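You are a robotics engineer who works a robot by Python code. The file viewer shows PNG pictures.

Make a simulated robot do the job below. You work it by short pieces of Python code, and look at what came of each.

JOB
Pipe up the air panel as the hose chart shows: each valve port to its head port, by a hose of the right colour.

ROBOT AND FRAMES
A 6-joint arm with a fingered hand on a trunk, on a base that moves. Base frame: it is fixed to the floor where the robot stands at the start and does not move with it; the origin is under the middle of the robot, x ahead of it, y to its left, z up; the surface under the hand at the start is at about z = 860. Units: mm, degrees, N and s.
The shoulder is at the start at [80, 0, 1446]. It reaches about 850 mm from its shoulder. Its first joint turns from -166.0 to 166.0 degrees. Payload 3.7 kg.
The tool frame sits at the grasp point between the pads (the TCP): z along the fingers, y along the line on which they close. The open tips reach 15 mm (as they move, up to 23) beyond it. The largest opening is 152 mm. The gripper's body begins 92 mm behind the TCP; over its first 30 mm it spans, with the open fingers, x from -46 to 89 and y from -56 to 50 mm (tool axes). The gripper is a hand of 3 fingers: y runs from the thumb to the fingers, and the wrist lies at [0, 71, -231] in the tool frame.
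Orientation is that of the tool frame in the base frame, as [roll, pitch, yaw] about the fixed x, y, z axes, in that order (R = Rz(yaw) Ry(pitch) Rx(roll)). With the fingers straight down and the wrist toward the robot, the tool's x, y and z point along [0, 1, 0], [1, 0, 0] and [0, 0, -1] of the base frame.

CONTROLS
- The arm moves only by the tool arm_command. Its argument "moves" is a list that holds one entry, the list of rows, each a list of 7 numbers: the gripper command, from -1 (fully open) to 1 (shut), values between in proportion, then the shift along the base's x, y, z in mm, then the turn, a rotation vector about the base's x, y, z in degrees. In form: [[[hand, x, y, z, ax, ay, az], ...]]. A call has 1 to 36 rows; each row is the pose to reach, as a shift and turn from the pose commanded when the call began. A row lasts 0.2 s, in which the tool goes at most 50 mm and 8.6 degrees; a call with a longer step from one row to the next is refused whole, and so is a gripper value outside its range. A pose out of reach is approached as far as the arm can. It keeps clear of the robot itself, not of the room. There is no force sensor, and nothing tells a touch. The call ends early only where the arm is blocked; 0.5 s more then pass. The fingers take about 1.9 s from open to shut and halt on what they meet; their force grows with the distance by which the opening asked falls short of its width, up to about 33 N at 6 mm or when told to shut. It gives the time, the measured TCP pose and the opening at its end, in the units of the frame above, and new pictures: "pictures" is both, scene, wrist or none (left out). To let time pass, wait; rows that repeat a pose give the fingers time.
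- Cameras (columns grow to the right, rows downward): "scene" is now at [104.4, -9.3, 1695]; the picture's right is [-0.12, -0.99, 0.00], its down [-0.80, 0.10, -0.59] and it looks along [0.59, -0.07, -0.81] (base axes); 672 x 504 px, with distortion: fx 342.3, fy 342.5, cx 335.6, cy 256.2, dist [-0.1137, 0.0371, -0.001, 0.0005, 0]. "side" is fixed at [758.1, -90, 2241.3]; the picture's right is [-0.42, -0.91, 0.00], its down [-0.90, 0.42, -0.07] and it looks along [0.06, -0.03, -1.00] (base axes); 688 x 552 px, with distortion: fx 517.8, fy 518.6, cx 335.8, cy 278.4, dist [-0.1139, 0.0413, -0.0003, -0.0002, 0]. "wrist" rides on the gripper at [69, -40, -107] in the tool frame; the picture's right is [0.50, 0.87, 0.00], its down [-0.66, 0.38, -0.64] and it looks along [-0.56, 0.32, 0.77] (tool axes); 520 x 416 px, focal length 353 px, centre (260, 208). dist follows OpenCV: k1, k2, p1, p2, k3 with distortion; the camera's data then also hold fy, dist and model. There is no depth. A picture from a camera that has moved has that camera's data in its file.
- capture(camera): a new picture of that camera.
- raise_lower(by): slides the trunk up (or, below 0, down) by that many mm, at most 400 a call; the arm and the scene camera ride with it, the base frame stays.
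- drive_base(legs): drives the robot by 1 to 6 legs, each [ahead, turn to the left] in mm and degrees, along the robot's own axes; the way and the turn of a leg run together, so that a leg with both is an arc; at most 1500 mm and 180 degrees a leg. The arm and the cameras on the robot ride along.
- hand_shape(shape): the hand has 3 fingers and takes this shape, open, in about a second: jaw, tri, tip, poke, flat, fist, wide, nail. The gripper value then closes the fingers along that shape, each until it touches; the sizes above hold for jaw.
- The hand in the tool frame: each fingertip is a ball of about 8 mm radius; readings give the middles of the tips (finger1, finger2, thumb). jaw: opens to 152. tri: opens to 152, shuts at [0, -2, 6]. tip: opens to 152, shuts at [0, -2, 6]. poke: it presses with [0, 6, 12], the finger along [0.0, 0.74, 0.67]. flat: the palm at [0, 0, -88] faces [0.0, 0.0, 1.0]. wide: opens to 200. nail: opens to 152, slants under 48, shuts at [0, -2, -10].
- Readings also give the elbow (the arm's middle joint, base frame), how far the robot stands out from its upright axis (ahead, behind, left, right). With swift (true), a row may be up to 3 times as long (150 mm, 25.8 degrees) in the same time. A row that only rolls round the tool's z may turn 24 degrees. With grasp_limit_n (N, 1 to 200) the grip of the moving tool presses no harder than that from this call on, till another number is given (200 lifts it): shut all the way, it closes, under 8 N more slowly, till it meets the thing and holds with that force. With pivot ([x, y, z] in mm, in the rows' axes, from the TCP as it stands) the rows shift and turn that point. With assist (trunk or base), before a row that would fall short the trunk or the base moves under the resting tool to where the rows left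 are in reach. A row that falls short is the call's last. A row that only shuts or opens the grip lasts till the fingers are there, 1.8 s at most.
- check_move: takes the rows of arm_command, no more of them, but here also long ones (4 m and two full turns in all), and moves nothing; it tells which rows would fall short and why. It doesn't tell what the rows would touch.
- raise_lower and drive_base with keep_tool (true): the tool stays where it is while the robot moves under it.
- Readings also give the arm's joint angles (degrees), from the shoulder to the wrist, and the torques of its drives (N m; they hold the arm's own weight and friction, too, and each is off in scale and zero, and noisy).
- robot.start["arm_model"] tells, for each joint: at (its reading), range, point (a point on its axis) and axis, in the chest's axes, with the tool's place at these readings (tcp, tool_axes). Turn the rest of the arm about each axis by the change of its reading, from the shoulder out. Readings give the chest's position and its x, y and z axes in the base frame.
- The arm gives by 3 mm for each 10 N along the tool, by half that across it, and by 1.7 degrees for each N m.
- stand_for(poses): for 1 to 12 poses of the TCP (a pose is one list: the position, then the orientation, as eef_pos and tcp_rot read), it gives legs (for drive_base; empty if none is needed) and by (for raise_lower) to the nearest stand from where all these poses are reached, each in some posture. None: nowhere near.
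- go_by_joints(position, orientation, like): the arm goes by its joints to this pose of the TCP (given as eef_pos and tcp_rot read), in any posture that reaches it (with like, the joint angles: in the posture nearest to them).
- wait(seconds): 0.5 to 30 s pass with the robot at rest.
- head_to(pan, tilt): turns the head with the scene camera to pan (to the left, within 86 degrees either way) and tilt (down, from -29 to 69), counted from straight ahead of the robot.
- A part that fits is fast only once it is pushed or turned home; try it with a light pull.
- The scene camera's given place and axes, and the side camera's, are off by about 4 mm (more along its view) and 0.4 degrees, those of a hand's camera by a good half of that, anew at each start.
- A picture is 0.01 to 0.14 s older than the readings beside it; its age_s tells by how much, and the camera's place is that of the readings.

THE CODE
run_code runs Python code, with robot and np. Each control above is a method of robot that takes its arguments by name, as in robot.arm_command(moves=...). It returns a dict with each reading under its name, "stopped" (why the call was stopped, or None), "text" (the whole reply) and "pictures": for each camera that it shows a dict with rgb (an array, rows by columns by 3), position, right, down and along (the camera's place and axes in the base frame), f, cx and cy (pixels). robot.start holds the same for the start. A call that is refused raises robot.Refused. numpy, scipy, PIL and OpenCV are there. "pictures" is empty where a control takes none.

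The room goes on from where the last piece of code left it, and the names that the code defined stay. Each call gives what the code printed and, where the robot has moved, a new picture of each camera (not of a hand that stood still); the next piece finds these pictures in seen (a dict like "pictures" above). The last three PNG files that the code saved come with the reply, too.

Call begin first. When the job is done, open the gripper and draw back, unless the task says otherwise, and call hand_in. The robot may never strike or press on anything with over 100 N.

Request:
begin()

```text
The code runs in /workdir/runs/start0.
t: 0.0
eef_pos: [534.8, -60.6, 921.3]
tcp_rot: [-180.0, 0.1, 90.0]
grip_width: 151.8
shape: jaw
fingertips: [[73.2, 42.0, 5.5], [-73.4, 42.1, 7.0], [0.8, -83.7, 6.3]]
joint angles: [6.5, 50.0, 0.0, 25.5, -4.6, -115.2, -7.0]
joint torques: [-1.13, 15.11, 1.24, 2.27, 0.02, -0.32, 0.19]
elbow: [364.3, -30.9, 1254.9]
trunk travel left (down, up): [-806.0, 34.0]
robot x, y, heading: [5.2, -2.5, 0.0]
stands out: [659.0, 268.0, 304.0, 304.0]
chest position: [0.3, -1.0, 1446.6]
chest axes: [[1.0, 0.0, 0.0], [0.0, 1.0, 0.0], [0.0, 0.0, 1.0]]
head pan, tilt: [-7.1, 53.7]
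at 0 s; pictures: scene, wrist, side
```

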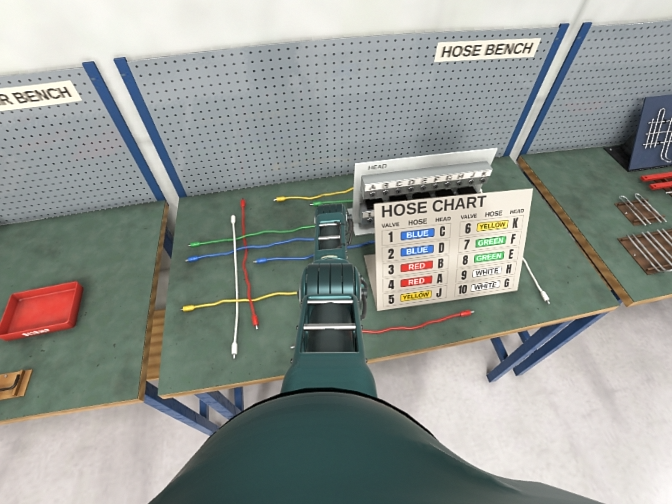

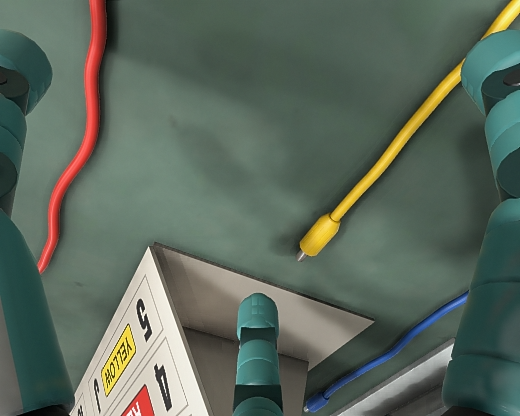

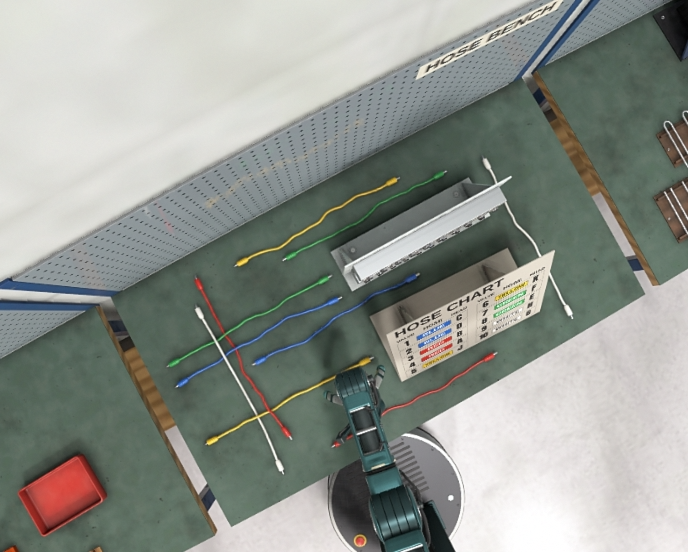

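```python
from PIL import Image
import cv2, json
st=robot.start
print(st.keys())
for k,v in st.items():
    if k!='pictures' and k!='text': print(k,v)
for c,p in st['pictures'].items():
    print(c,{k:v for k,v in p.items() if k!='rgb'})
def crop(p,x0,y0,x1,y1,s,name):
    im=Image.fromarray(p['rgb'] if isinstance(p,dict) else p).crop((x0,y0,x1,y1)).resize((int((x1-x0)*s),int((y1-y0)*s)),Image.BICUBIC)
    im.save(name)
crop(st['pictures']['scene'],330,130,570,330,5,'a.png')
crop(st['pictures']['side'],300,130,600,400,4,'b.png')
crop(st['pictures']['side'],140,220,420,490,4,'c.png')
```

```text
dict_keys(['stopped', 'text', 't', 'eef_pos', 'tcp_rot', 'grip_width', 'shape', 'fingertips', 'joint angles', 'joint torques', 'elbow', 'trunk travel left (down, up)', 'robot x, y, heading', 'stands out', 'chest position', 'chest axes', 'head pan, tilt', 'pictures', 'arm_model'])
stopped None
t 0.0
eef_pos [534.8, -60.6, 921.3]
tcp_rot [-180.0, 0.1, 90.0]
grip_width 151.8
shape jaw
fingertips [[73.2, 42.0, 5.5], [-73.4, 42.1, 7.0], [0.8, -83.7, 6.3]]
joint angles [6.5, 50.0, 0.0, 25.5, -4.6, -115.2, -7.0]
joint torques [-1.13, 15.11, 1.24, 2.27, 0.02, -0.32, 0.19]
elbow [364.3, -30.9, 1254.9]
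trunk travel left (down, up) [-806.0, 34.0]
robot x, y, heading [5.2, -2.5, 0.0]
stands out [659.0, 268.0, 304.0, 304.0]
chest position [0.3, -1.0, 1446.6]
chest axes [[1.0, 0.0, 0.0], [0.0, 1.0, 0.0], [0.0, 0.0, 1.0]]
head pan, tilt [-7.1, 53.7]
arm_model {'at': [6.51, 49.96, 0.0, 25.45, -4.62, -115.17, -6.96], 'range': [[-164.0, 164.0], [-66.0, 124.0], [0.0, 0.0], [2.0, 147.0], [-164.0, 164.0], [-115.0, 55.0], [-172.0, 172.0]], 'point': [[79.9, 0.0, 98.3], [79.9, 0.0, 0.1], [157.8, -8.9, -65.8], [362.0, -32.2, -192.6], [433.7, -40.4, -247.6], [604.8, -59.9, -292.4], [559.9, -59.9, -346.1]], 'axis': [[0.0, 0.0, -1.0], [-0.1134, -0.9935, 0.0], [0.0, 0.0, 0.0], [-0.1134, -0.9935, 0.0], [0.9616, -0.1098, -0.2517], [-0.0929, -0.9926, 0.078], [-0.6428, 0.0, -0.766]], 'slides': [False, False, False, False, False, False, False], 'tcp': [534.1, -59.9, -523.0], 'tool_axes': [[0.0, 1.0, 0.0], [1.0, 0.0, 0.0], [0.0, 0.0, -1.0]]}
scene {'position': array([ 104.4,   -9.3, 1695. ]), 'right': array([-0.1235, -0.9923,  0.    ]), 'down': array([-0.7999,  0.0996, -0.5919]), 'along': array([ 0.5873, -0.0731, -0.806 ]), 'f': 342.3, 'cx': 335.6, 'cy': 256.2, 'fy': 342.5, 'dist': array([-0.1137,  0.0371, -0.001 ,  0.0005,  0.    ]), 'model': 'radial', 'age_s': 0.02}
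wrist {'position': array([ 494. ,   10.4, 1028.6]), 'right': array([8.659e-01, 5.003e-01, 7.000e-04]), 'down': array([ 0.3821, -0.6623,  0.6445]), 'along': array([ 0.323 , -0.5578, -0.7645]), 'f': 353.4, 'cx': 260.0, 'cy': 208.0, 'age_s': 0.047}
side {'position': array([ 758.1,  -90. , 2241.3]), 'right': array([-0.4215, -0.9068,  0.    ]), 'down': array([-0.9049,  0.4206, -0.0654]), 'along': array([ 0.0593, -0.0276, -0.9979]), 'f': 517.8, 'cx': 335.8, 'cy': 278.4, 'fy': 518.6, 'dist': array([-0.1139,  0.0413, -0.0003, -0.0002,  0.    ]), 'model': 'radial', 'age_s': 0.048}
at 0 s; pictures: a.png, b.png, c.png
```

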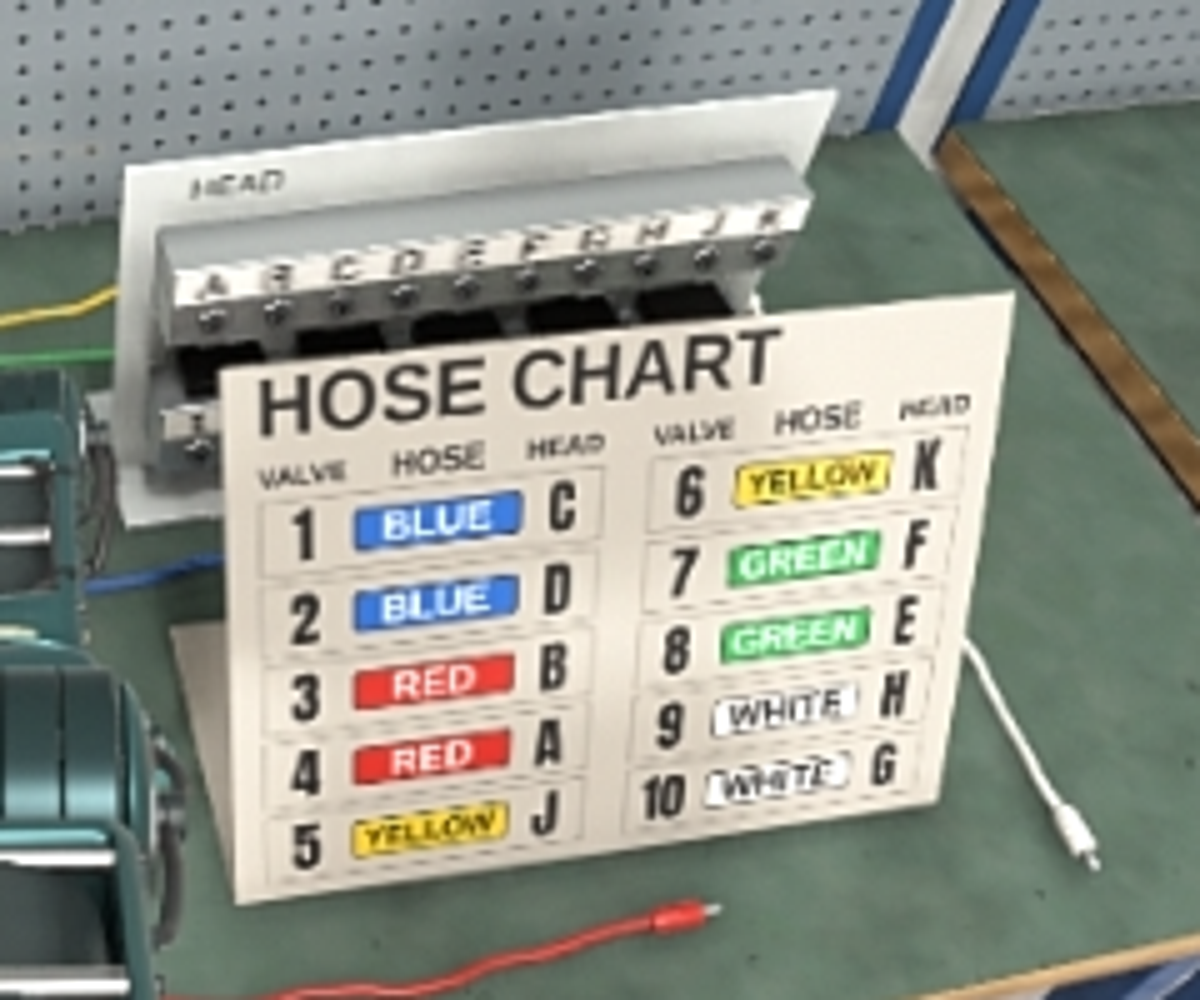

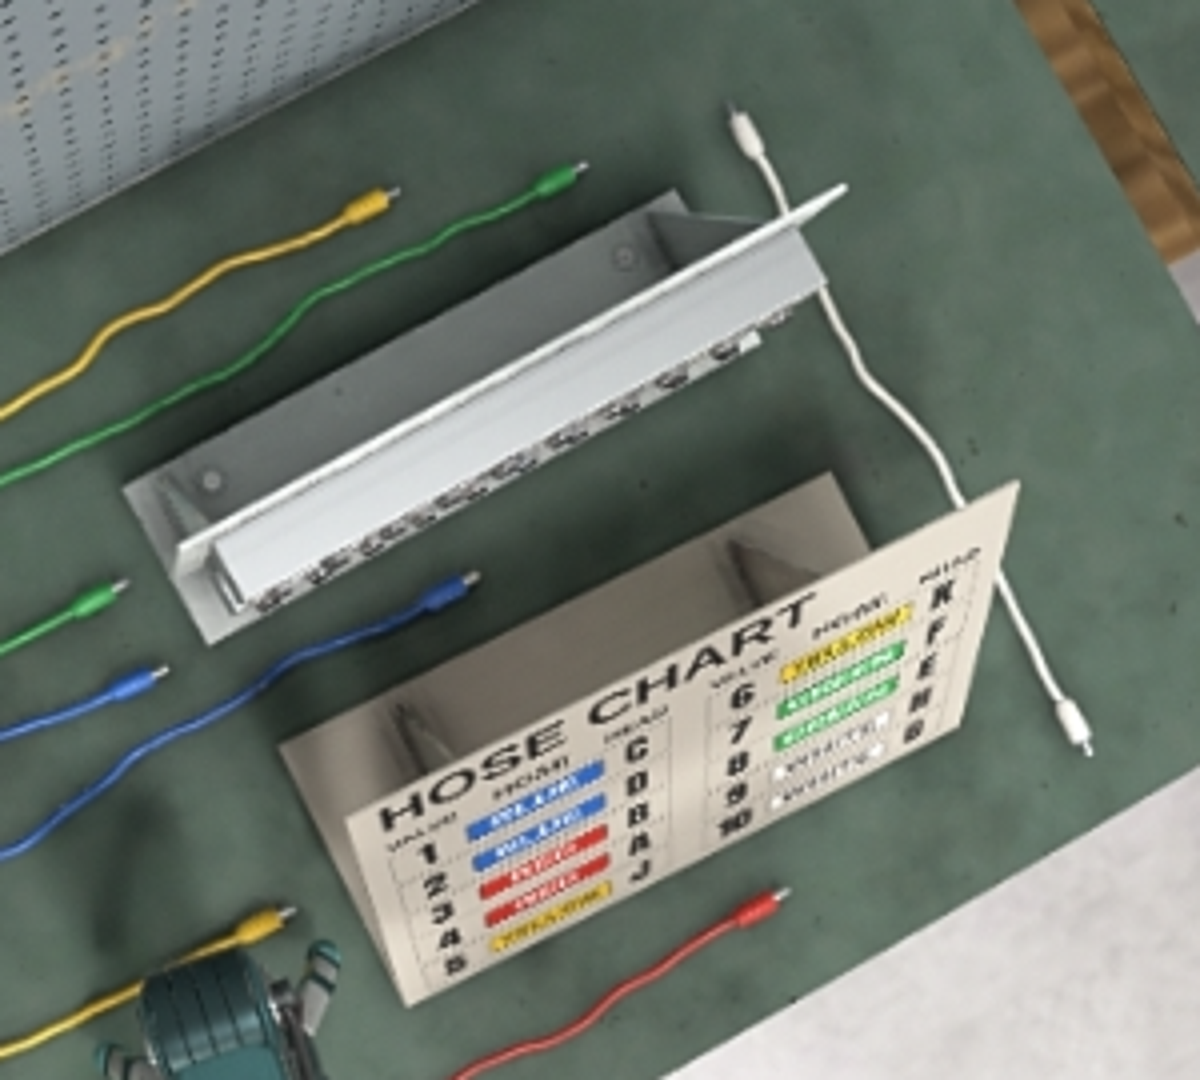

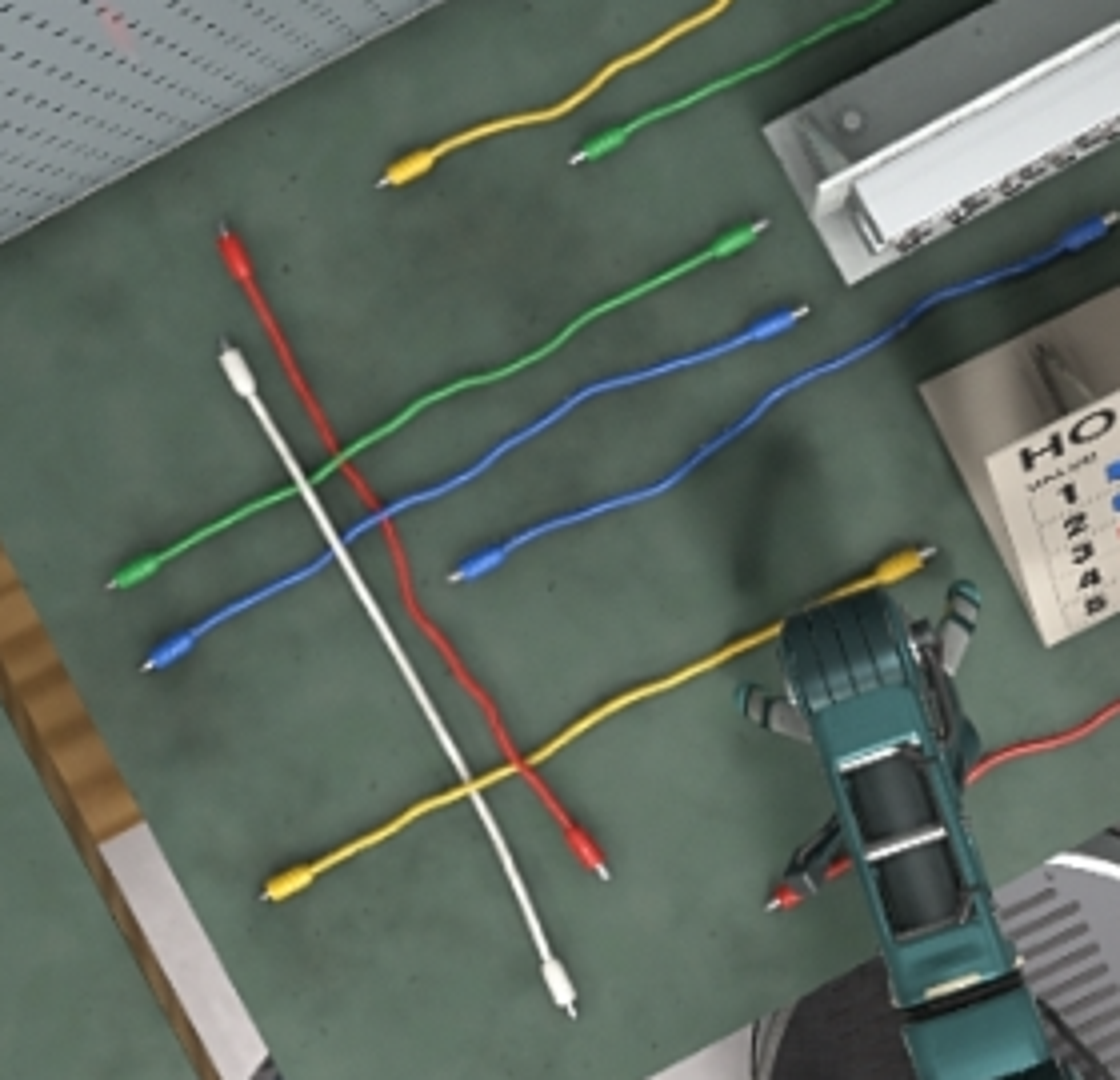

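```python
from scipy.spatial.transform import Rotation as Rot
np.set_printoptions(precision=1,suppress=True,linewidth=150)
def KD(p):
    K=np.array([[p['f'],0,p['cx']],[0,p.get('fy',p['f']),p['cy']],[0,0,1.]])
    D=np.array(p['dist'],float) if 'dist' in p else np.zeros(5)
    return K,D
def camR(p):
    R=np.array([p['right'],p['down'],p['along']],float).T
    U,S,Vt=np.linalg.svd(R); return U@Vt
def ray(p,u,v):
    K,D=KD(p)
    x=cv2.undistortPointsIter(np.array([[[u,v]]],float),K,D,None,None,(3,50,1e-9))[0,0]
    d=camR(p)@np.array([x[0],x[1],1.]); return np.array(p['position'],float),d/np.linalg.norm(d)
def onz(p,u,v,z):
    o,d=ray(p,u,v); return o+d*(z-o[2])/d[2]
def onplane(p,u,v,P0,n):
    o,d=ray(p,u,v); return o+d*((np.array(P0)-o)@n)/(d@n)
def proj(p,P):
    K,D=KD(p); P=np.atleast_2d(np.array(P,float))
    Q=(P-np.array(p['position']))@camR(p)
    uv,_=cv2.projectPoints(Q.reshape(-1,1,3),np.zeros(3),np.zeros(3),K,D)
    return uv.reshape(-1,2)
def tri(obs):
    A=np.zeros((3,3));b=np.zeros(3);rs=[]
    for p,u,v in obs:
        o,d=ray(p,u,v);M=np.eye(3)-np.outer(d,d);A+=M;b+=M@o;rs.append((o,M))
    X=np.linalg.solve(A,b)
    return X,np.array([np.linalg.norm(M@(X-o)) for o,M in rs])
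S0=st['pictures']['scene'];D0=st['pictures']['side']
a=lambda x,y:(S0,330+x/5-.5,130+y/5-.5)
b=lambda x,y:(D0,300+x/4-.5,130+y/4-.5)
c=lambda x,y:(D0,140+x/4-.5,220+y/4-.5)
for n,A,B in [('chart TL',(220,368),(346,817)),('chart TR',(1014,292),(1020,480)),('chart BL',(236,905),(411,1006)),('chart BR',(938,803),(958,726)),('chart backL',(170,627),(278,746)),
 ('panel TL',(126,166),(178,545)),('panel TR',(837,90),(848,185)),('panel base FL',(126,526),(213,645)),('head TL back',(160,230),(214,543)),('head TR back',(790,157),(797,228)),('head TR front',(811,197),(828,280)),('head TL front',(174,270),(246,603)),('red tip',(720,908),(790,890)),('white tip',(1097,868),(1090,755))]:
    print(n,*tri([a(*A),b(*B)]))
print('panel base back', onz(*b(123,489),863),onz(*b(675,190),863))
print('chart base back R', onz(*b(832,472),863))
print('bench', onz(D0,231,525,860),onz(D0,644,295,860),onz(D0,115,294,860),onz(D0,523,80,860))
```

```text
chart TL [ 670.1 -169.8 1116.5] [0.6 0.6]
chart TR [ 678.  -589.7 1117.6] [0.4 0.4]
chart BL [ 518.1 -173.6  858. ] [0.2 0.2]
chart BR [ 526.9 -592.1  859.1] [1.5 1.5]
chart backL [ 711.5 -168.6  854.5] [2.2 2.2]
panel TL [ 843.3 -151.6 1101.5] [1.9 1.9]
panel TR [ 869.4 -581.3 1102.2] [0.7 0.7]
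panel base FL [ 791.2 -155.7  857.8] [0.3 0.3]
head TL back [ 838.9 -172.6 1058.1] [1.4 1.4]
head TR back [ 862.4 -561.7 1059.9] [1. 1.]
head TR front [ 827.9 -563.5 1057.8] [0.9 0.9]
head TL front [ 799.9 -173.9 1062.7] [1. 1.]
red tip [ 478.6 -437.5  861.9] [0.7 0.7]
white tip [ 470.5 -665.4  863.8] [1.1 1.1]
panel base back [ 911.  -144.7  863. ] [ 938.9 -573.5  863. ]
chart base back R [ 719.7 -585.9  863. ]
bench [360.9 402.8 860. ] [ 438.  -883.7  860. ] [1054.9  434.8  860. ] [1126.1 -845.1  860. ]
at 0 s; pictures: none, as the robot has not moved
```

```python
import time
G={'last':st,'grip':-1.0}
def Rm(rpy): return Rot.from_euler('xyz',rpy,degrees=True).as_matrix()
def rpy(R): return Rot.from_matrix(R).as_euler('xyz',degrees=True)
def rv(v): return Rot.from_rotvec(np.radians(np.array(v,float))).as_matrix()
def upd(r):
    if 'eef_pos' in r: G['last']=r
    if r.get('stopped'): print('STOPPED:',r['stopped'])
    return r
def pose():
    r=G['last']; return np.array(r['eef_pos'],float),Rm(r['tcp_rot'])
def show(r=None):
    r=r or G['last']
    print('t',r['t'],'pos',r['eef_pos'],'rot',r['tcp_rot'],'w',r['grip_width'],'q',r['joint angles'],'base',r['robot x, y, heading'],'chestz',r['chest position'][2])
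def mkrows(wps,step=40,astep=7,g=None):
    # wps: list of (P,R[,g]); rows relative to present pose
    P0,R0=pose(); Pc,Rc=P0,R0; rows=[]; gc=G['grip'] if g is None else g
    for w in wps:
        P=np.array(w[0],float) if w[0] is not None else Pc; R=w[1] if w[1] is not None else Rc
        if len(w)>2 and w[2] is not None: gc=w[2]
        dr=Rot.from_matrix(R@Rc.T).as_rotvec()
        n=max(1,int(np.ceil(max(np.linalg.norm(P-Pc)/step,np.degrees(np.linalg.norm(dr))/astep))))
        for i in range(1,n+1):
            Pi=Pc+(P-Pc)*i/n; Ri=Rot.from_rotvec(dr*i/n).as_matrix()@Rc
            rows.append((gc,Pi,Ri))
        Pc,Rc=P,R
    return rows
def rel(rows):
    P0,R0=pose()
    return [[float(g)]+list(map(float,P-P0))+list(map(float,np.degrees(Rot.from_matrix(R@R0.T).as_rotvec()))) for g,P,R in rows]
def go(wps,step=40,astep=7,g=None,pictures=None,**kw):
    rows=mkrows(wps,step,astep,g)
    while rows:
        ch,rows=rows[:30],rows[30:]
        k=dict(kw)
        if pictures and not rows: k['pictures']=pictures
        r=upd(robot.arm_command(moves=[rel(ch)],**k)); G['grip']=ch[-1][0]
        if r.get('stopped'): break
    return r
def chk(wps):
    rows=mkrows(wps,1e4,170)
    return robot.check_move(moves=[rel(rows)])['text']
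P,R=pose()
print(chk([([500,60,1150],rv([0,-30,0])@R)]))
r=go([([525,-30,1000],None),([520,60,1150],rv([0,-40,0])@R)],pictures='both')
print(r['text'])
```

```text
would fall short: row 1 (row 1: joint 5 at its end (1 is at the shoulder); short by 260.0 mm and 30.0 degrees; no clear posture reaches the last pose from here; with assist the robot looks for a place from which the rows are in reach)
fingertips at the last pose, as now bent (base frame): [[539.0, 134.0, 1167.0], [539.0, -12.0, 1167.0], [430.0, 61.0, 1104.0]]
t: 0.7
eef_pos: [534.7, -59.2, 923.6]
tcp_rot: [-180.0, 0.1, 90.0]
grip_width: 151.8
shape: jaw
fingertips: [[73.2, 42.0, 5.5], [-73.4, 42.1, 7.0], [0.8, -83.7, 6.3]]
joint angles: [6.4, 49.9, 0.0, 25.9, -4.6, -115.6, -6.9]
joint torques: [-0.62, 14.64, 0.92, 2.47, -0.01, -0.39, 0.11]
elbow: [364.3, -30.9, 1254.9]
out of reach, approached as far as the arm can: row 1 (row 1: joint 5 at its end (1 is at the shoulder); short by 27.0 mm and 0.0 degrees)
joints allow a turn about the tool's z of: [180.0, -160.0]
trunk travel left (down, up): [-806.0, 34.0]
robot x, y, heading: [5.2, -2.5, 0.0]
stands out: [659.0, 268.0, 304.0, 304.0]
chest position: [0.3, -0.9, 1446.6]
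chest axes: [[1.0, 0.0, -0.0001], [0.0, 1.0, 0.0], [0.0001, 0.0, 1.0]]
head pan, tilt: [-7.1, 53.7]
at 1 s; pictures: scene, wrist, side
```

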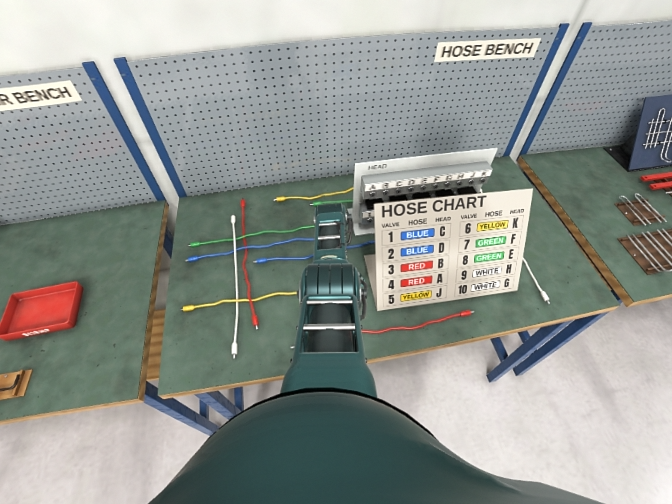

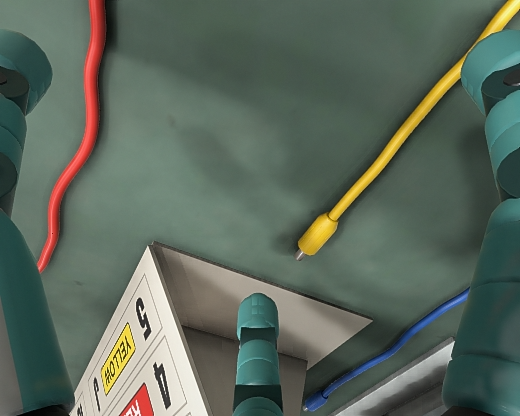

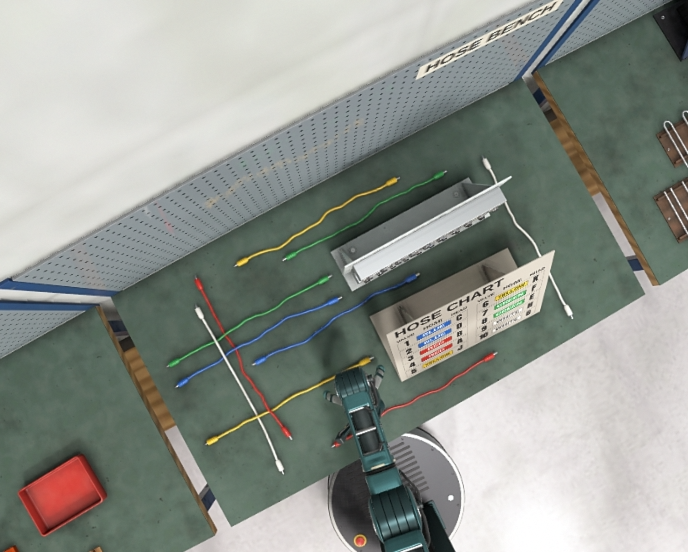

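```python
from scipy.optimize import least_squares
AM=st['arm_model']
at=np.array(AM['at']);PT=np.array(AM['point']);AX=np.array(AM['axis']);RNG=np.array(AM['range'])
J=[0,1,3,4,5,6]
for j in J: AX[j]/=np.linalg.norm(AX[j])
T0=np.array(AM['tcp']);TR0=np.array(AM['tool_axes']).T
def rot(ax,deg):
    t=np.radians(deg);K=np.array([[0,-ax[2],ax[1]],[ax[2],0,-ax[0]],[-ax[1],ax[0],0]])
    return np.eye(3)+np.sin(t)*K+(1-np.cos(t))*K@K
def fkc(q,full=False):
    R=np.eye(3);t=np.zeros(3);pts=[];axs=[]
    for j in J:
        pts.append(R@PT[j]+t);axs.append(R@AX[j])
        Rj=rot(AX[j],q[j]-at[j]); tj=PT[j]-Rj@PT[j]
        t=R@tj+t;R=R@Rj
    if full: return R@T0+t,R@TR0,np.array(pts),np.array(axs)
    return R@T0+t,R@TR0
def chest(r=None):
    r=r or G['last']; return np.array(r['chest position'],float),np.array(r['chest axes'],float).T
def mkchest(x,y,h,z): return np.array([x,y,z],float),rv([0,0,h])
def ik(P,R,q0=None,ch=None,lim=True):
    C,CR=ch or chest()
    Pc=CR.T@(np.array(P,float)-C);Rc=CR.T@R
    q=np.array(G['last']['joint angles'] if q0 is None else q0,float)
    for it in range(100):
        p,r,pts,axs=fkc(q,True)
        e=np.r_[Pc-p,200*Rot.from_matrix(Rc@r.T).as_rotvec()]
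        if np.linalg.norm(e)<0.05: break
        Jm=np.vstack([np.cross(axs,p-pts).T,200*axs.T])
        dq=np.degrees(np.linalg.solve(Jm.T@Jm+25*np.eye(6),Jm.T@e))
        dq*=min(1,15/max(1e-9,abs(dq).max()))
        q[J]+=dq
        if lim: q=np.clip(q,RNG[:,0],RNG[:,1])
    return q,np.linalg.norm(e)
def margin(q): return min(min(q[j]-RNG[j,0],RNG[j,1]-q[j]) for j in J)
def ikall(P,R,ch=None):
    sols=[]
    for q5 in (-120,-60,0,60,120):
      for q6 in (-70,30):
        for q7 in (-120,0,120):
            q,e=ik(P,R,[0,30,0,60,q5,q6,q7],ch)
            if e<1 and not any(np.abs(q-s).max()<2 for s in sols): sols.append(q)
    return sols
Rdown=Rm([180,0,90])
for x in (450,550,650,750,850):
  for z in (870,1000,1150):
    print(x,z,[ (pit,ik([x,0,z],rv([0,-pit,0])@Rdown,lim=False)[0][[1,3,5]].round().tolist(), round(ik([x,0,z],rv([0,-pit,0])@Rdown,lim=False)[1])) for pit in (0,30,60,90)])
```

```text
450 870 [(0, [26.0, 59.0, -126.0], 0), (30, [3.0, 94.0, -107.0], 0), (60, [-14.0, 99.0, -64.0], 0), (90, [-17.0, 74.0, -8.0], 0)]
450 1000 [(0, [27.0, 86.0, -153.0], 0), (30, [8.0, 117.0, -135.0], 0), (60, [-14.0, 127.0, -93.0], 0), (90, [-26.0, 112.0, -36.0], 0)]
450 1150 [(0, [39.0, 100.0, -179.0], 0), (30, [26.0, 131.0, -168.0], 0), (60, [4.0, 150.0, -133.0], 0), (90, [-24.0, 144.0, -70.0], 0)]
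550 870 [(0, [46.0, 26.0, -110.0], 30), (30, [21.0, 69.0, -100.0], 0), (60, [2.0, 82.0, -64.0], 0), (90, [-0.0, 60.0, -9.0], 0)]
550 1000 [(0, [48.0, 47.0, -135.0], 0), (30, [23.0, 94.0, -127.0], 0), (60, [3.0, 110.0, -93.0], 0), (90, [-10.0, 100.0, -40.0], 0)]
550 1150 [(0, [54.0, 66.0, -161.0], 0), (30, [37.0, 107.0, -154.0], 0), (60, [16.0, 130.0, -126.0], 0), (90, [-5.0, 129.0, -74.0], 0)]
650 870 [(0, [50.0, 26.0, -111.0], 103), (30, [48.0, 20.0, -77.0], 12), (60, [22.0, 54.0, -56.0], 0), (90, [26.0, 19.0, 5.0], 2)]
650 1000 [(0, [60.0, 26.0, -123.0], 58), (30, [42.0, 61.0, -112.0], 0), (60, [19.0, 88.0, -87.0], 0), (90, [7.0, 81.0, -38.0], 0)]
650 1150 [(0, [75.0, 20.0, -135.0], 34), (30, [50.0, 76.0, -137.0], 0), (60, [29.0, 106.0, -115.0], 0), (90, [10.0, 110.0, -71.0], 0)]
750 870 [(0, [53.0, 26.0, -110.0], 179), (30, [49.0, 26.0, -82.0], 89), (60, [39.0, 28.0, -46.0], 37), (90, [42.0, 1.0, 2.0], 56)]
750 1000 [(0, [62.0, 26.0, -121.0], 138), (30, [59.0, 26.0, -93.0], 39), (60, [39.0, 52.0, -72.0], 0), (90, [28.0, 49.0, -27.0], 0)]
750 1150 [(0, [74.0, 26.0, -134.0], 115), (30, [75.0, 21.0, -106.0], 12), (60, [44.0, 76.0, -100.0], 0), (90, [26.0, 85.0, -62.0], 0)]
850 870 [(0, [55.0, 26.0, -110.0], 260), (30, [52.0, 26.0, -82.0], 171), (60, [53.0, 8.0, -40.0], 120), (90, [43.0, 13.0, -10.0], 130)]
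850 1000 [(0, [64.0, 26.0, -119.0], 222), (30, [61.0, 26.0, -92.0], 124), (60, [54.0, 27.0, -59.0], 54), (90, [47.0, 20.0, -17.0], 51)]
850 1150 [(0, [74.0, 26.0, -131.0], 200), (30, [73.0, 26.0, -105.0], 96), (60, [74.0, 10.0, -64.0], 12), (90, [48.0, 45.0, -43.0], 0)]
at 1 s; pictures: none, as the robot has not moved
```

```python
def feas(wps,step=40,astep=7,verbose=False,ch=None,q=None):
    rows=mkrows(wps,step,astep); q=np.array(G['last']['joint angles'] if q is None else q); worst=1e9;we=0;mj=0
    for g,P,R in rows:
        qn,e=ik(P,R,q,ch); mj=max(mj,abs(qn-q).max()); q=qn; worst=min(worst,margin(q)); we=max(we,e)
        if verbose: print(P,q,round(e,1))
    return dict(margin=round(float(worst),1),err=round(float(we),1),maxjump=round(float(mj),1),q=q)
wps=[([550,-40,945],rv([0,-25,0])@Rdown),([560,20,1000],rv([0,-50,0])@Rdown),([600,40,1150],rv([0,-75,0])@Rdown)]
print(feas(wps))
r=go(wps);show()
```

```text
{'margin': 0.0, 'err': 47.9, 'maxjump': 23.5, 'q': array([ -7.4,  12.2,   0. , 122.1,  -4.3, -99.5,   5.4])}
t 1.1 pos [535.4, -60.3, 924.5] rot [-180.0, 0.1, 90.0] w 151.8 q [6.4, 50.8, 0.0, 24.0, -4.5, -114.5, -6.8] base [5.2, -2.5, 0.0] chestz 1446.7
at 1 s; pictures: scene, wrist, side
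```

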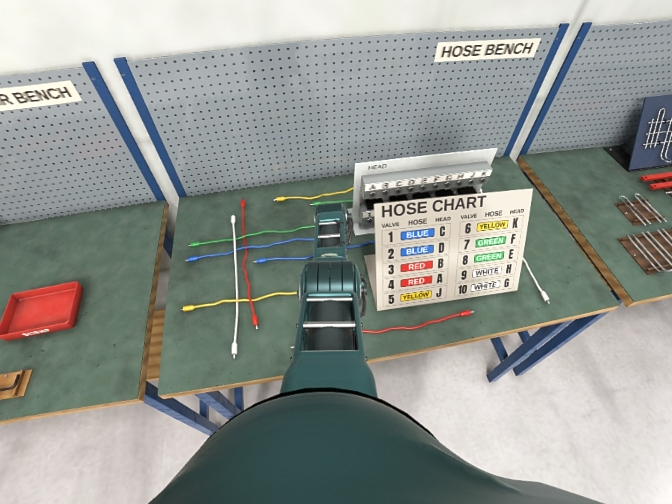

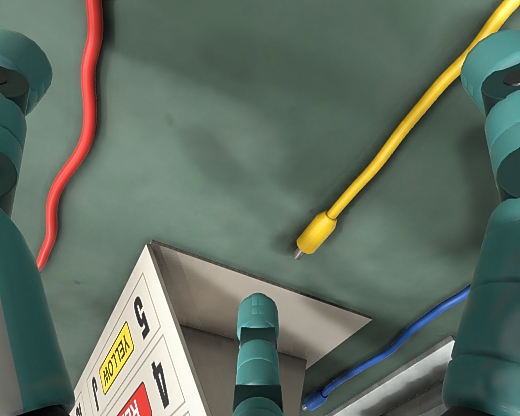

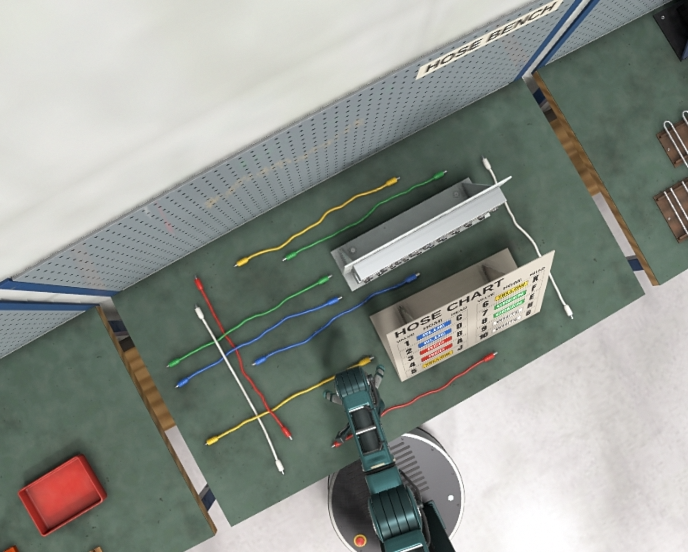

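```python
def fk(q,ch=None):
    C,CR=ch or chest(); p,r=fkc(q); return C+CR@p,CR@r
def jwps(qs,n=None,dq=4):
    q=np.array(G['last']['joint angles'],float); out=[]
    for qt in qs:
        qt=np.array(qt,float); k=max(1,int(np.ceil(abs(qt-q).max()/dq)))
        for i in range(1,k+1): out.append(fk(q+(qt-q)*i/k))
        q=qt
    return out
def go(wps,step=40,astep=7,g=None,pictures=None,force=False,**kw):
    f=feas(wps,step,astep)
    if f['err']>3 and not force:
        raise Exception('infeasible %s'%f)
    rows=mkrows(wps,step,astep,g)
    while rows:
        ch,rows=rows[:34],rows[34:]
        k=dict(kw)
        if pictures and not rows: k['pictures']=pictures
        r=upd(robot.arm_command(moves=[rel(ch)],**k)); G['grip']=ch[-1][0]
        if r.get('stopped') or 'out of reach' in r['text']:
            print([l for l in r['text'].split('\n') if 'reach' in l or 'block' in l]); G['fail']=True; return r
    G['fail']=False
    return r
w=jwps([[-3,56,0,24,-4.5,-108,-6.8],[-8,55,0,50,0,-95,0],[-8,25,0,105,0,-85,0]])
for P,R in w[::3]: print(P,rpy(R))
r=go(w);show()
```

```text
[563.3 -36.4 937.1] [176.1   0.4  93.3]
[638.9  28.7 979.1] [162.8   1.6  99.5]
[ 710.8   60.5 1035.6] [146.4   1.6  98.6]
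[ 766.2   95.4 1111.3] [130.   0.  98.]
[ 766.6   95.5 1122. ] [122.5   0.   98. ]
[ 758.6   94.4 1137.8] [115.   0.  98.]
[ 742.2   92.1 1158.5] [107.5   0.   98. ]
[ 717.6   88.6 1183.8] [100.   0.  98.]
t 6.6 pos [695.8, 87.3, 1203.4] rot [94.7, -0.1, 98.2] w 151.8 q [-8.0, 25.0, 0.0, 105.0, 0.2, -84.8, -0.1] base [5.2, -2.5, 0.0] chestz 1446.7
at 7 s; pictures: scene, wrist, side
```

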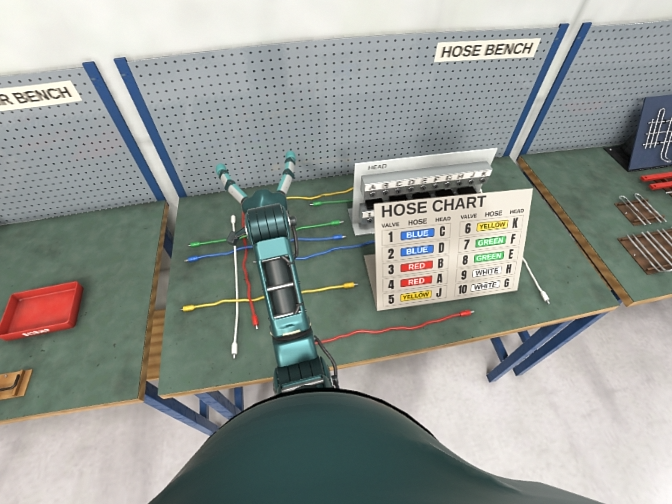

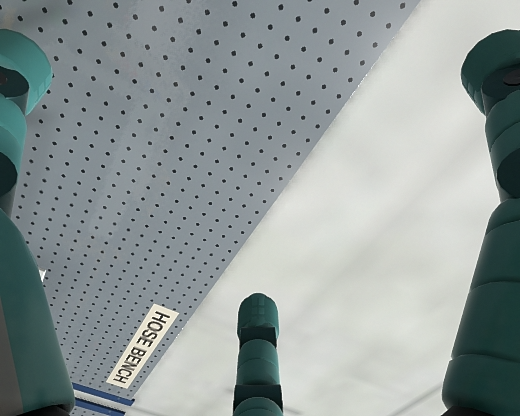

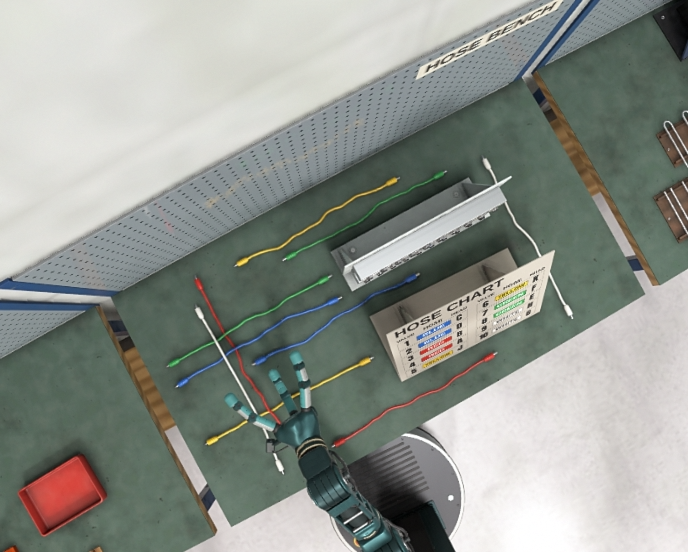

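```python
S1=seen['scene'];D1=seen['side']
def grip(g,n=2,pictures=None,**kw):
    k=dict(kw)
    if pictures:k['pictures']=pictures
    r=upd(robot.arm_command(moves=[[[g,0,0,0,0,0,0]]*n],**k));G['grip']=g;return r
def tile(ims,name,cols=3):
    h=max(i.shape[0] for i in ims);w=max(i.shape[1] for i in ims)
    rows=(len(ims)+cols-1)//cols
    T=np.zeros((rows*h,cols*w,3),np.uint8)
    for k,i in enumerate(ims): T[k//cols*h:k//cols*h+i.shape[0],k%cols*w:k%cols*w+i.shape[1]]=i
    Image.fromarray(T).save(name)
ims=[]
for sh in ['jaw','tri','tip','nail']:
    upd(robot.hand_shape(shape=sh))
    for g in [0,0.5,0.7,0.85,1.0]:
        r=grip(g,2,'wrist')
        print(sh,g,r['grip_width'],r['fingertips'])
        if g in(0.5,0.85,1.0): ims.append(r['pictures']['wrist']['rgb'])
tile(ims,'a.png',3)
```

```text
jaw 0 75.8 [[40.1, 23.1, 6.0], [-39.7, 23.3, 6.3], [-0.3, -45.7, 6.5]]
jaw 0.5 36.6 [[23.1, 13.7, 5.2], [-23.0, 11.9, 5.9], [-0.3, -27.5, 6.0]]
jaw 0.7 20.5 [[12.9, 8.0, 5.0], [-13.2, 7.3, 5.0], [0.1, -18.6, 5.7]]
jaw 0.85 10.7 [[11.6, 5.9, 6.0], [-11.6, 6.7, 6.1], [0.1, -14.1, 5.8]]
jaw 1.0 0.0 [[4.7, 2.6, 5.9], [-5.6, 2.7, 5.6], [0.6, -6.0, 6.0]]
tri 0 75.0 [[39.2, 21.8, 5.9], [-39.2, 23.0, 5.5], [0.0, -46.7, 6.0]]
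tri 0.5 36.8 [[23.7, 13.7, 6.3], [-23.4, 12.9, 6.0], [-0.5, -27.5, 5.6]]
tri 0.7 21.8 [[15.5, 9.4, 5.5], [-17.6, 9.6, 5.8], [-0.6, -18.6, 6.1]]
tri 0.85 11.7 [[6.4, 3.4, 2.9], [-7.2, 4.0, 3.2], [0.2, -8.9, 3.0]]
tri 1.0 0.0 [[4.5, 2.5, 5.7], [-4.9, 3.1, 6.2], [-0.1, -5.8, 6.1]]
tip 0 75.1 [[39.3, 23.0, 5.8], [-38.8, 22.9, 6.4], [-0.1, -46.5, 6.2]]
tip 0.5 34.7 [[19.3, 11.1, 5.0], [-18.1, 10.6, 4.5], [-0.3, -24.0, 5.8]]
tip 0.7 22.0 [[16.3, 9.3, 6.0], [-15.4, 9.1, 6.2], [-0.6, -18.6, 5.2]]
tip 0.85 11.4 [[9.6, 6.4, 4.9], [-10.4, 5.8, 6.1], [-0.5, -12.9, 5.1]]
tip 1.0 0.0 [[5.3, 2.6, 5.8], [-5.5, 3.1, 6.2], [-0.4, -6.3, 6.1]]
nail 0 76.1 [[40.3, 23.4, 6.6], [-38.9, 23.2, 5.8], [-0.3, -46.9, 6.1]]
nail 0.5 37.3 [[23.3, 13.1, -9.6], [-23.2, 12.3, -9.3], [-0.1, -28.7, -10.0]]
nail 0.7 21.1 [[15.1, 8.6, -10.7], [-14.3, 8.4, -11.6], [0.3, -18.7, -11.1]]
nail 0.85 12.2 [[10.3, 5.8, -10.4], [-10.5, 5.8, -10.8], [-0.2, -13.4, -11.1]]
nail 1.0 0.0 [[5.9, 3.1, -9.9], [-6.2, 2.6, -10.3], [-0.4, -5.7, -10.4]]
at 39 s; pictures: scene, wrist, side, a.png
```

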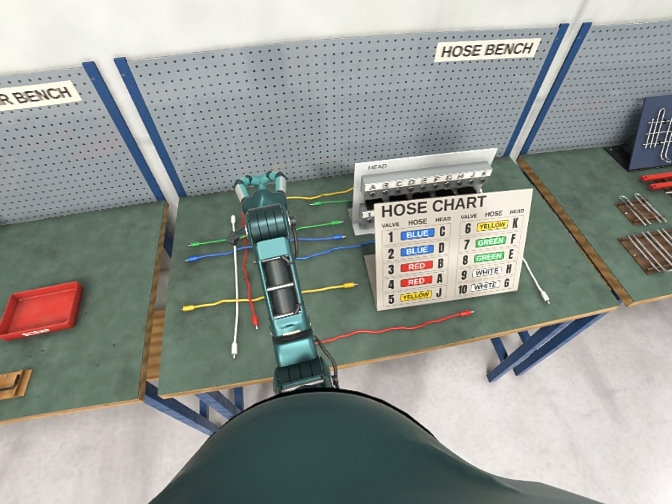

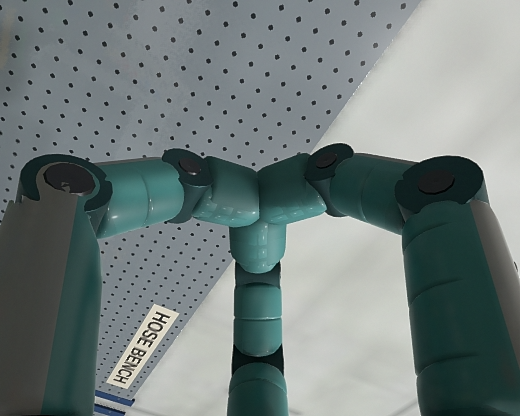

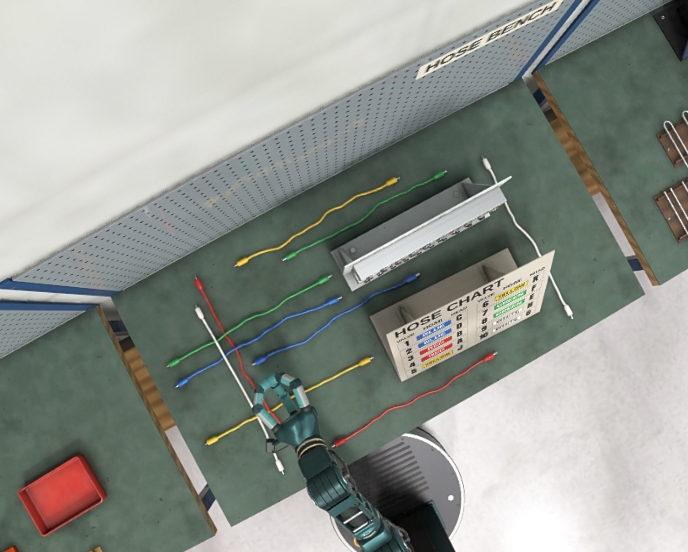

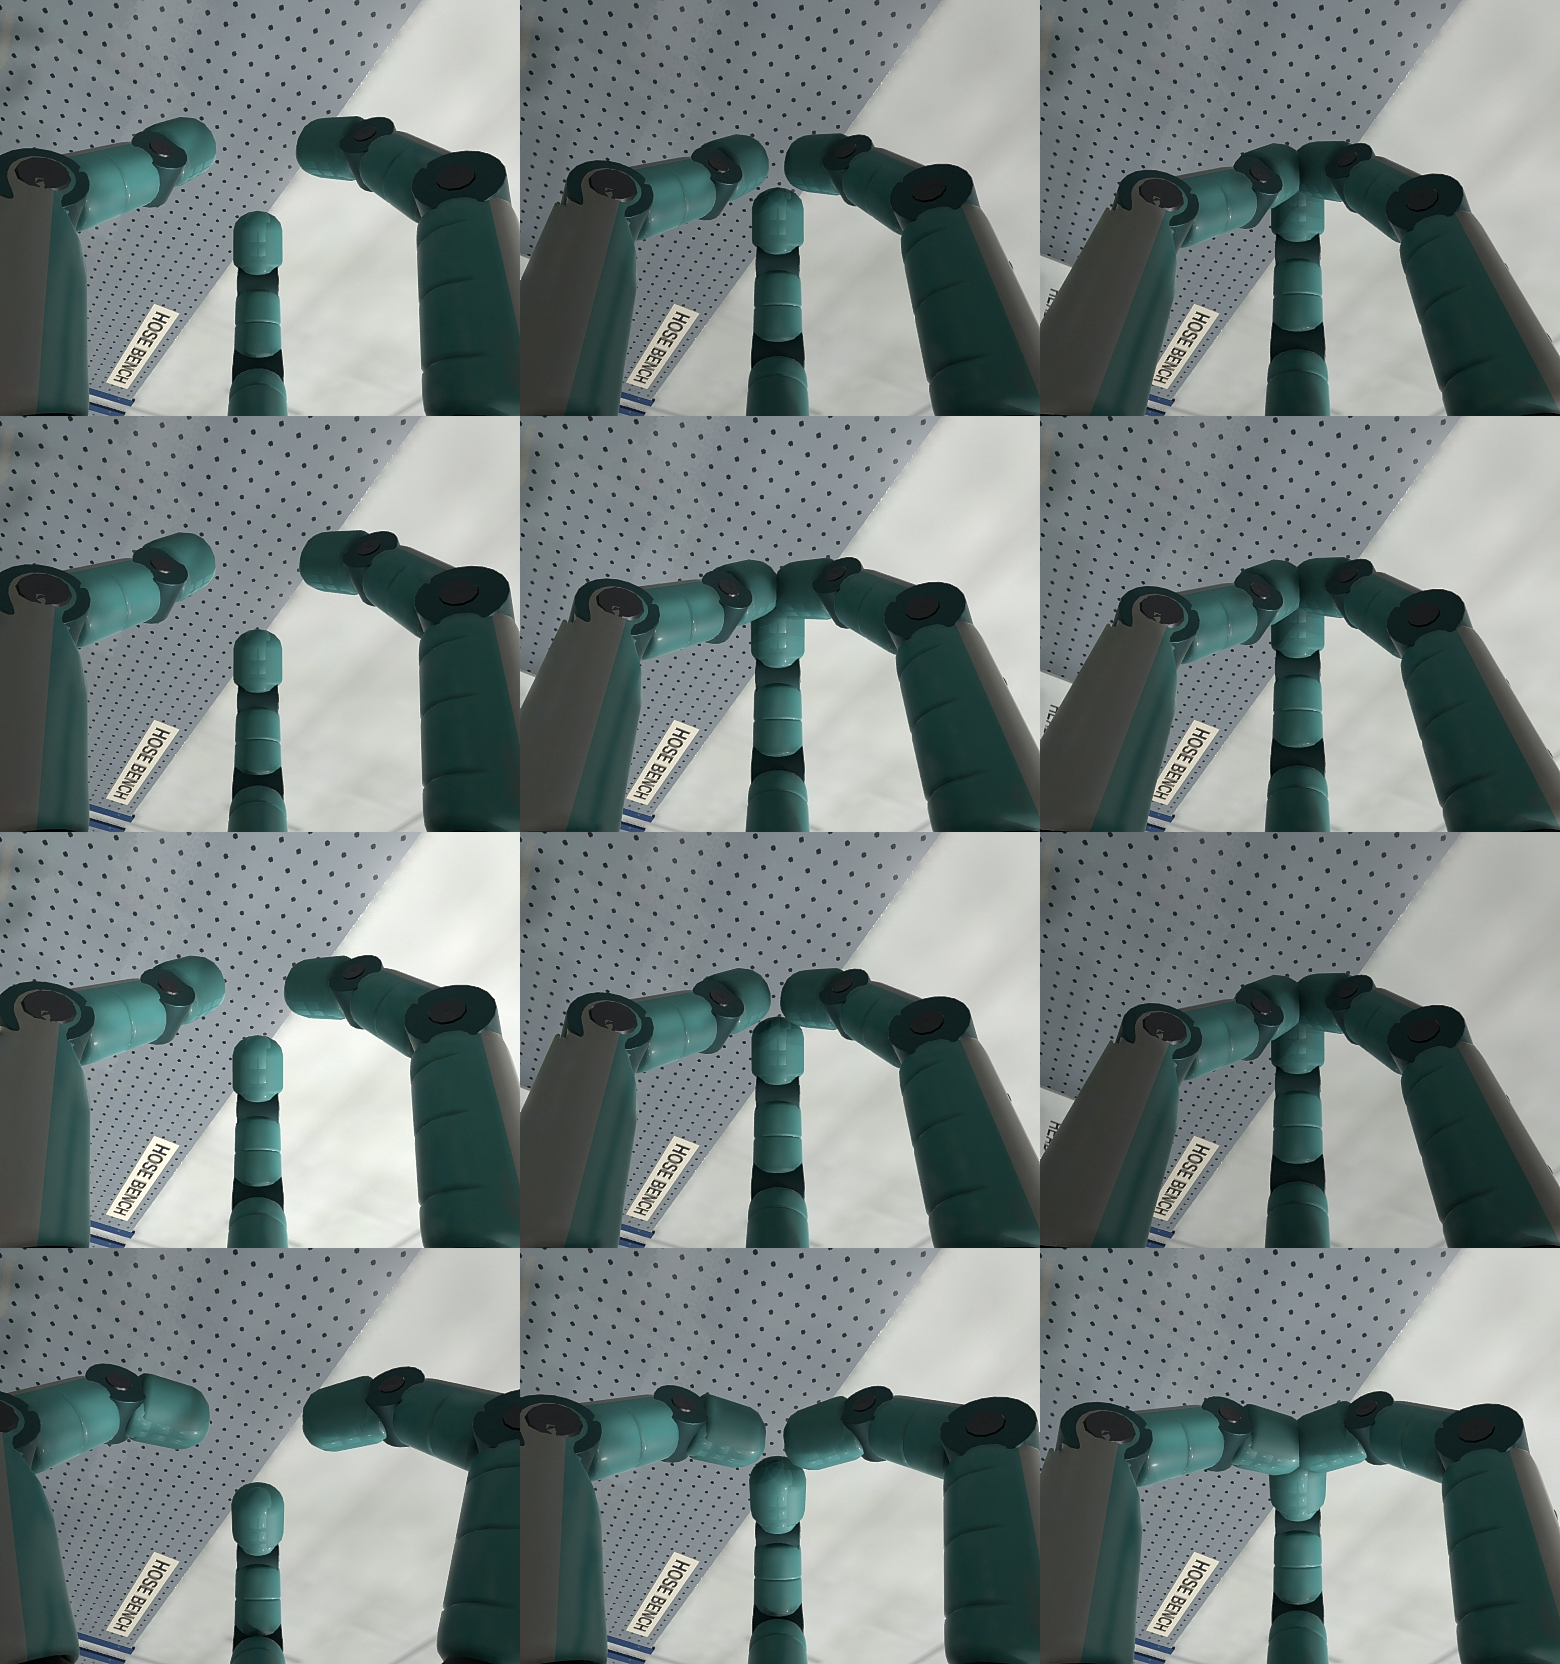

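```python
upd(robot.hand_shape(shape='jaw'))
r=upd(robot.head_to(pan=55,tilt=45));HL=r['pictures']['scene']
r=upd(robot.head_to(pan=-60,tilt=45));HR=r['pictures']['scene']
r=upd(robot.head_to(pan=-28,tilt=45));HC=r['pictures']['scene']
tile([HL['rgb'],HR['rgb']],'a.png',2)
```

```text
at 46 s; pictures: scene, wrist, side, a.png
```

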